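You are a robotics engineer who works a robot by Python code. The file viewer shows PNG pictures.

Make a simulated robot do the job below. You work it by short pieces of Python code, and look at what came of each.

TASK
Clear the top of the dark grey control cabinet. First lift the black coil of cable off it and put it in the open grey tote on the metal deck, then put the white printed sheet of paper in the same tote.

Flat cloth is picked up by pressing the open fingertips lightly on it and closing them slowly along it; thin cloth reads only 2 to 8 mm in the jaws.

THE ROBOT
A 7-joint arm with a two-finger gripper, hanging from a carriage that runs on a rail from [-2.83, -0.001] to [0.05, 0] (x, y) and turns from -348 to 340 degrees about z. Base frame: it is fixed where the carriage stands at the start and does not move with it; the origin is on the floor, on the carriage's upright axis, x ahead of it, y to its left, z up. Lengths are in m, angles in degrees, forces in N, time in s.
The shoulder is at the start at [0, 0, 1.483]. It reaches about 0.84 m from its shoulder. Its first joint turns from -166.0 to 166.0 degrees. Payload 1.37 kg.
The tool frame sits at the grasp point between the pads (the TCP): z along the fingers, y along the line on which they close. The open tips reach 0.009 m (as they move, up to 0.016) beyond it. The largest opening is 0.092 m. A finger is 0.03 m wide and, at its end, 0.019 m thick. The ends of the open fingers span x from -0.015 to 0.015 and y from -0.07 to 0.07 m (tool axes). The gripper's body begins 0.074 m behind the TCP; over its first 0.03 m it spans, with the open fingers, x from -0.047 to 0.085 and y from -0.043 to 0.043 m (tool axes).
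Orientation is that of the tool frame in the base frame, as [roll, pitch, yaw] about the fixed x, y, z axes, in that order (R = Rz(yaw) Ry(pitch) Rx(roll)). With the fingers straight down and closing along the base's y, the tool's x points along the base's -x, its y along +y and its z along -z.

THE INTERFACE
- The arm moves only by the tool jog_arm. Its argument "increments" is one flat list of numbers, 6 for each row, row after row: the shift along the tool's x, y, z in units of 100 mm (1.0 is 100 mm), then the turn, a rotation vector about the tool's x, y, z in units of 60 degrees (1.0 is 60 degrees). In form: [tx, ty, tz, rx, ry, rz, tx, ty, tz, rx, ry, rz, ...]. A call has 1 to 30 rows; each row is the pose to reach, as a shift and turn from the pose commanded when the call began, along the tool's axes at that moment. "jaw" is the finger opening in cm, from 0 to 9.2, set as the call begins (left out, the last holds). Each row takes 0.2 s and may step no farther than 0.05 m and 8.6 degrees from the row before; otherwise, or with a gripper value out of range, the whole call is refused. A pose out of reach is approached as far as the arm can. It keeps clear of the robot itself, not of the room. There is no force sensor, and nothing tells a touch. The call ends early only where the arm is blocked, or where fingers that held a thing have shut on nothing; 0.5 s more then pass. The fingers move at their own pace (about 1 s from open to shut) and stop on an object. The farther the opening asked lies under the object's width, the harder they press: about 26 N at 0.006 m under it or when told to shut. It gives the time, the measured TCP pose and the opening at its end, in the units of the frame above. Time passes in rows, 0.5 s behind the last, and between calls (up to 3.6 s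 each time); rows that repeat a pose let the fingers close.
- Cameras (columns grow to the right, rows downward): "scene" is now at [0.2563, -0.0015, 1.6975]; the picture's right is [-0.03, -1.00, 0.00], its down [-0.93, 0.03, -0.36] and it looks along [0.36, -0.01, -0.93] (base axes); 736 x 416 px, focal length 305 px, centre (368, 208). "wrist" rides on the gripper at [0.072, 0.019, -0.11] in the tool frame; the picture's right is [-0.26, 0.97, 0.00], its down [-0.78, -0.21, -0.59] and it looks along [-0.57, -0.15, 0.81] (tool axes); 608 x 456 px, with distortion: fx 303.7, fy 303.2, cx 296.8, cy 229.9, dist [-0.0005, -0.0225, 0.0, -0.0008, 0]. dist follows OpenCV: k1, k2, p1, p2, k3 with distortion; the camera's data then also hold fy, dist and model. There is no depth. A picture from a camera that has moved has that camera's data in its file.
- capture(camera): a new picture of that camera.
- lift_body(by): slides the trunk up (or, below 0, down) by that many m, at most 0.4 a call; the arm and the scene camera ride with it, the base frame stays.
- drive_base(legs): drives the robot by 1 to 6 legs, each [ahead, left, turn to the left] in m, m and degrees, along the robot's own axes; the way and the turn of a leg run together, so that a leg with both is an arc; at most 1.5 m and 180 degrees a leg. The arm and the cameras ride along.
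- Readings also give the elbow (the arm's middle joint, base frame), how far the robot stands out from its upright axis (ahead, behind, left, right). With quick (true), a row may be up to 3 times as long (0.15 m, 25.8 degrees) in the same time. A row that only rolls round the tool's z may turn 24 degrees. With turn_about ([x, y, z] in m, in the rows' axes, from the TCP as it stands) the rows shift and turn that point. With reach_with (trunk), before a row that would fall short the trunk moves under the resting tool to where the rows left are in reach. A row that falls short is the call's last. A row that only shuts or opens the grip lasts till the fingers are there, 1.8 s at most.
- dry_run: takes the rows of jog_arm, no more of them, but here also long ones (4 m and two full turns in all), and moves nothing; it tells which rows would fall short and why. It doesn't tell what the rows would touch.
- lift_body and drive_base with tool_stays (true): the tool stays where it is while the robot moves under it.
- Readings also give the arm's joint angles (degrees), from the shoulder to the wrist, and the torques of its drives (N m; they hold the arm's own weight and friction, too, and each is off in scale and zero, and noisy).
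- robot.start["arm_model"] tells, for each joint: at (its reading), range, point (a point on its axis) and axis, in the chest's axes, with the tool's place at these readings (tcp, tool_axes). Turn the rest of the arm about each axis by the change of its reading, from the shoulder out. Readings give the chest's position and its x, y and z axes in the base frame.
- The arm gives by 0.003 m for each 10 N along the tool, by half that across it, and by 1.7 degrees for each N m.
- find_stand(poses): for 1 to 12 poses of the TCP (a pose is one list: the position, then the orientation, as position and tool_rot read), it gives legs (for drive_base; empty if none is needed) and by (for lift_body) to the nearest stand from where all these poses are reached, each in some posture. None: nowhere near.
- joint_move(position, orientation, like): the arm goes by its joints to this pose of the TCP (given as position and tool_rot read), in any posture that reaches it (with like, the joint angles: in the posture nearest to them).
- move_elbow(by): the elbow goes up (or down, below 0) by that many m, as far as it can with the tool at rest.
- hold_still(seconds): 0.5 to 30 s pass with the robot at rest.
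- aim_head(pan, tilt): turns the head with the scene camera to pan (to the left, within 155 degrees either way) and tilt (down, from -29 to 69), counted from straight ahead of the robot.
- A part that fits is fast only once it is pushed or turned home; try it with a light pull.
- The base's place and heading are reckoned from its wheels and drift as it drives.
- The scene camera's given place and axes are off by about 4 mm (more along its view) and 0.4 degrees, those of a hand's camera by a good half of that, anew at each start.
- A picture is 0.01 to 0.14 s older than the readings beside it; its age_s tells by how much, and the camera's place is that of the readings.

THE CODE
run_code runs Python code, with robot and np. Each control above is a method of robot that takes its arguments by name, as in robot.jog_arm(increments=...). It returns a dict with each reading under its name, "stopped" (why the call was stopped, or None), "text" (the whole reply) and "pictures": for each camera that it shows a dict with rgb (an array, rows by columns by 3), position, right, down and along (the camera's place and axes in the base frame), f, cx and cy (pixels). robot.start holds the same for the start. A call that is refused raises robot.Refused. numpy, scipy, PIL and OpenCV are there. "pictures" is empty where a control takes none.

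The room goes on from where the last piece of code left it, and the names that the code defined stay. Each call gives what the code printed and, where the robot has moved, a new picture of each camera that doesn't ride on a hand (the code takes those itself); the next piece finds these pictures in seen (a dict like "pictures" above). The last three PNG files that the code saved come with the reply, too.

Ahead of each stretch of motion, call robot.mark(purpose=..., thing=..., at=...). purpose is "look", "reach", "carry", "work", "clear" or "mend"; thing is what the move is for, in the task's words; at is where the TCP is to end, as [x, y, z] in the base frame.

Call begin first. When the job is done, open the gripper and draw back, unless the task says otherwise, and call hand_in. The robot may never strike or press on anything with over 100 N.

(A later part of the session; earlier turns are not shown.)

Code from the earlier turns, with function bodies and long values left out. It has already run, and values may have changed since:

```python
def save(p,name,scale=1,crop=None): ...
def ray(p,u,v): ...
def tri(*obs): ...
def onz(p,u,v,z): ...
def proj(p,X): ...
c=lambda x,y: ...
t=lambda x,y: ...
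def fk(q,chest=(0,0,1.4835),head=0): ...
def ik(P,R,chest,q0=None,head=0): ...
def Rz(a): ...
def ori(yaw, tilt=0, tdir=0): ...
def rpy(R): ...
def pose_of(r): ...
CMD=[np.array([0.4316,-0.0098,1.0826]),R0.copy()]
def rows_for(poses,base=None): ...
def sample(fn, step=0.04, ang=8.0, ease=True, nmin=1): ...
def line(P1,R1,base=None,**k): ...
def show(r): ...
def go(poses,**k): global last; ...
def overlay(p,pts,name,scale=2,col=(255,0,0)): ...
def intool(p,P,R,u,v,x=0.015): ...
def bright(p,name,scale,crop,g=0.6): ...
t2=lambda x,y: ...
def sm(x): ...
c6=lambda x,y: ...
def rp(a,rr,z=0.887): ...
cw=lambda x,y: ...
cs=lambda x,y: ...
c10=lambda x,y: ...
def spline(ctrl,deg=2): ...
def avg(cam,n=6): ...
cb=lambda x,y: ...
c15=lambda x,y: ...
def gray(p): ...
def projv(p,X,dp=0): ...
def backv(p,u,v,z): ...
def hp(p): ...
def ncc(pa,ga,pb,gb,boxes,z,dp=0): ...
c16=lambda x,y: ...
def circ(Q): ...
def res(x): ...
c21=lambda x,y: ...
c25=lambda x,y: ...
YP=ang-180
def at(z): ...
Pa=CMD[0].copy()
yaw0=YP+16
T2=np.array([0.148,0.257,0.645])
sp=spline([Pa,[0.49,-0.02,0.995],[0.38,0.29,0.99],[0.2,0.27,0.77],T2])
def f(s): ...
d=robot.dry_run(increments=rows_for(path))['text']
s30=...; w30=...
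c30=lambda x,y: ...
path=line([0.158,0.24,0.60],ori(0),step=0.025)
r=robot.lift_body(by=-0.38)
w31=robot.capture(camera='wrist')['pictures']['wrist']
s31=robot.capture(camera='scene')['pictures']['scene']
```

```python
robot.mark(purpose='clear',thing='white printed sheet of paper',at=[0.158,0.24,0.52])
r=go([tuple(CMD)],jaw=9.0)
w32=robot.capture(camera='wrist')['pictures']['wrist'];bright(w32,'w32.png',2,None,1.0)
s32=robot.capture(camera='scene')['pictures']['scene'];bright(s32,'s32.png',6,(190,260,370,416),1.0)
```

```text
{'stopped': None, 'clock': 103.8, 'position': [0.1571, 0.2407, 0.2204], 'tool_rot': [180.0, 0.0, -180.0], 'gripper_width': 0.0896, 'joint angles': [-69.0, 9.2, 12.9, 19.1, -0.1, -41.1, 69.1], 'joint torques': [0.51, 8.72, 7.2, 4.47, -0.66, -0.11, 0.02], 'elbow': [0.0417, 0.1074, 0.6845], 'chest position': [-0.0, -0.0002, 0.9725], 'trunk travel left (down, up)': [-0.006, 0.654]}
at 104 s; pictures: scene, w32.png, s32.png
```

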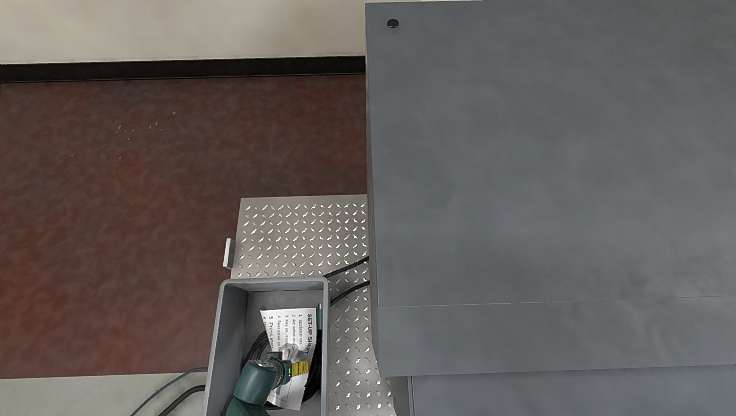

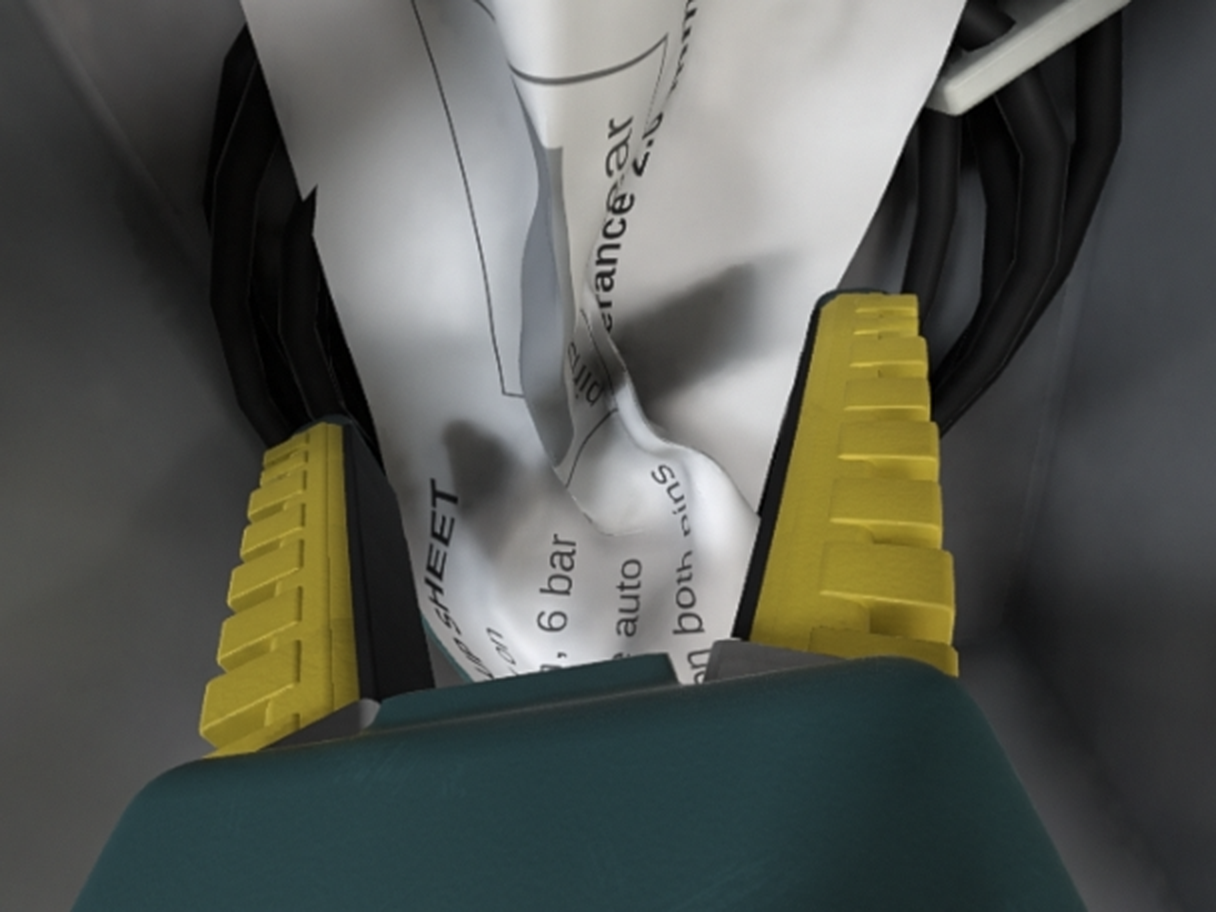

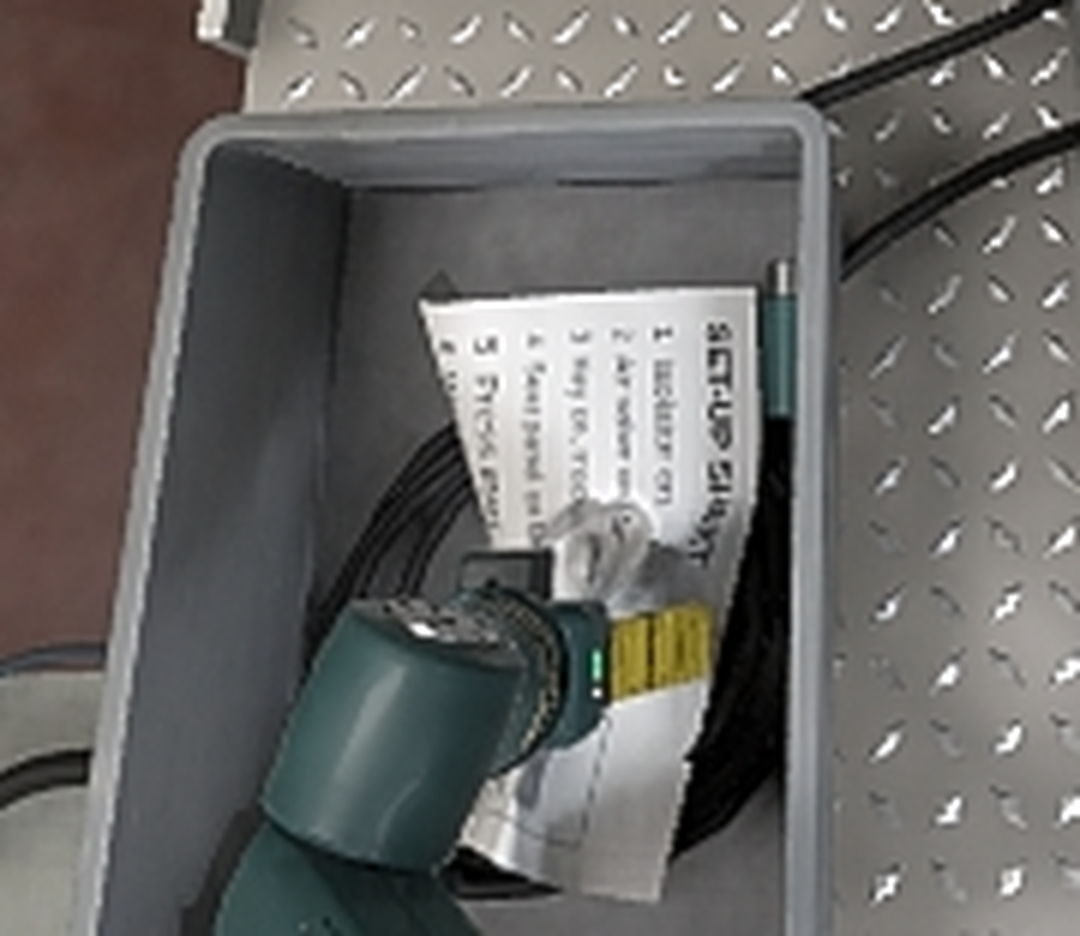

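```python
r=robot.lift_body(by=0.30);show(r)
w33=robot.capture(camera='wrist')['pictures']['wrist'];bright(w33,'w33.png',2,None,0.9)
s33=robot.capture(camera='scene')['pictures']['scene'];bright(s33,'s33.png',6,(210,260,390,416),0.9)
print('tote corners predicted',[((proj(s33,X)-[210,260])*6).round() for X in ([0.3792,0.1196,0.311],[0.0041,0.1187,0.3137],[0.377,0.396,0.312])])
```

```text
{'stopped': None, 'clock': 108.0, 'position': [0.1578, 0.2401, 0.5203], 'tool_rot': [180.0, 0.0, -180.0], 'gripper_width': 0.0896, 'joint angles': [-68.9, 5.4, 21.4, 14.2, -0.1, -41.0, 69.1], 'joint torques': [0.7, 8.05, 7.81, 4.83, -0.66, -0.19, 0.02], 'elbow': [0.0427, 0.1085, 0.9879], 'chest position': [-0.0003, 0.0003, 1.2641], 'trunk travel left (down, up)': [-0.306, 0.354]}
tote corners predicted [array([747., 191.]), array([739., 903.]), array([298., 207.])]
at 108 s; pictures: scene, w33.png, s33.png
```

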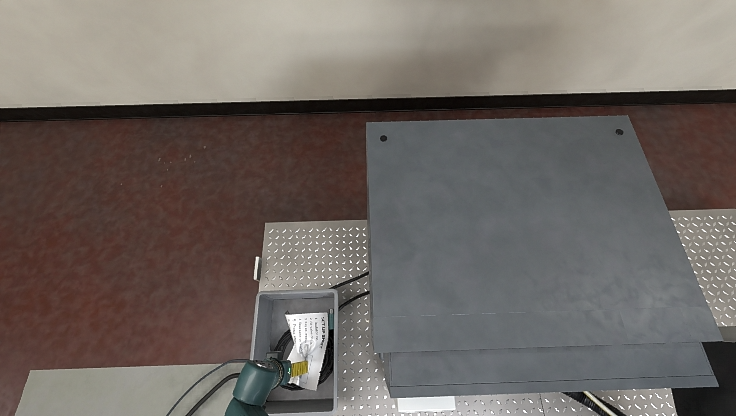

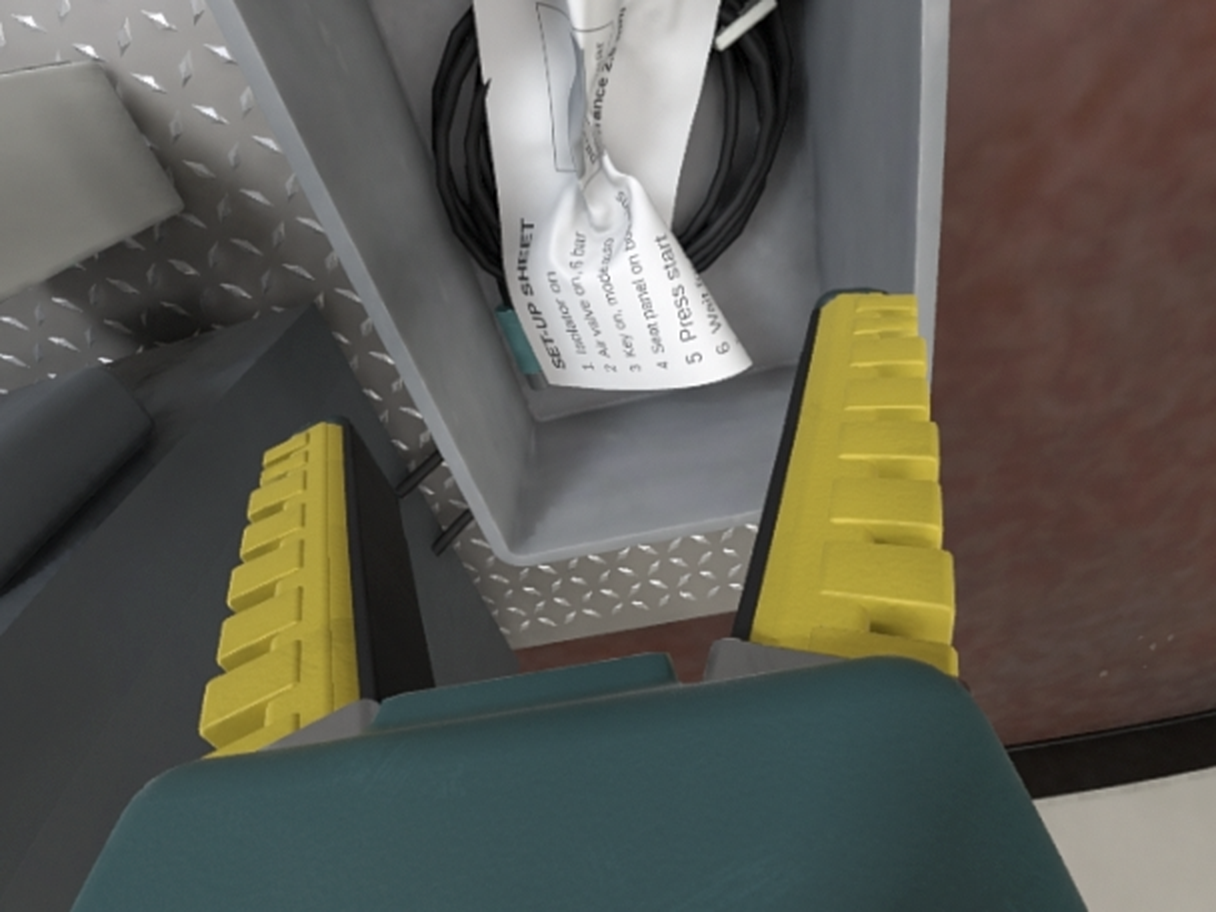

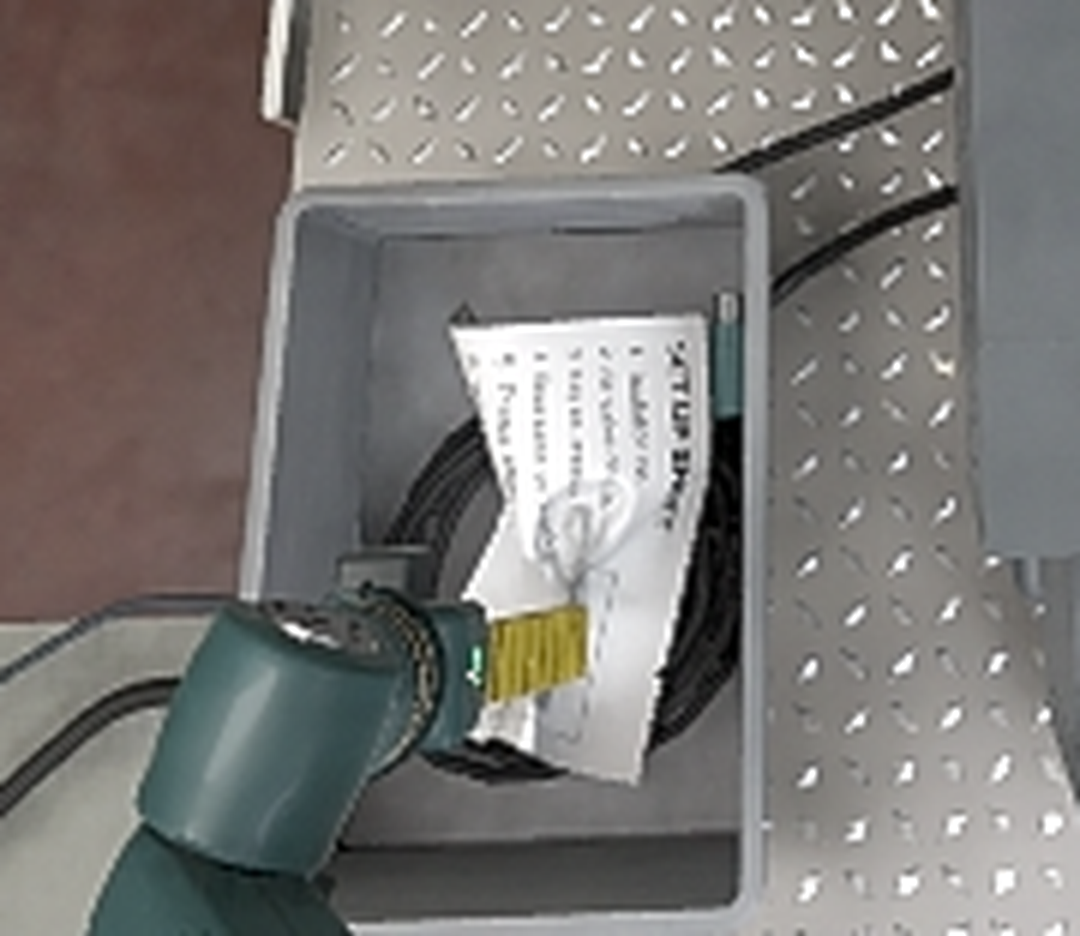

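Request:
hand_in()

```text
Handed in.
```

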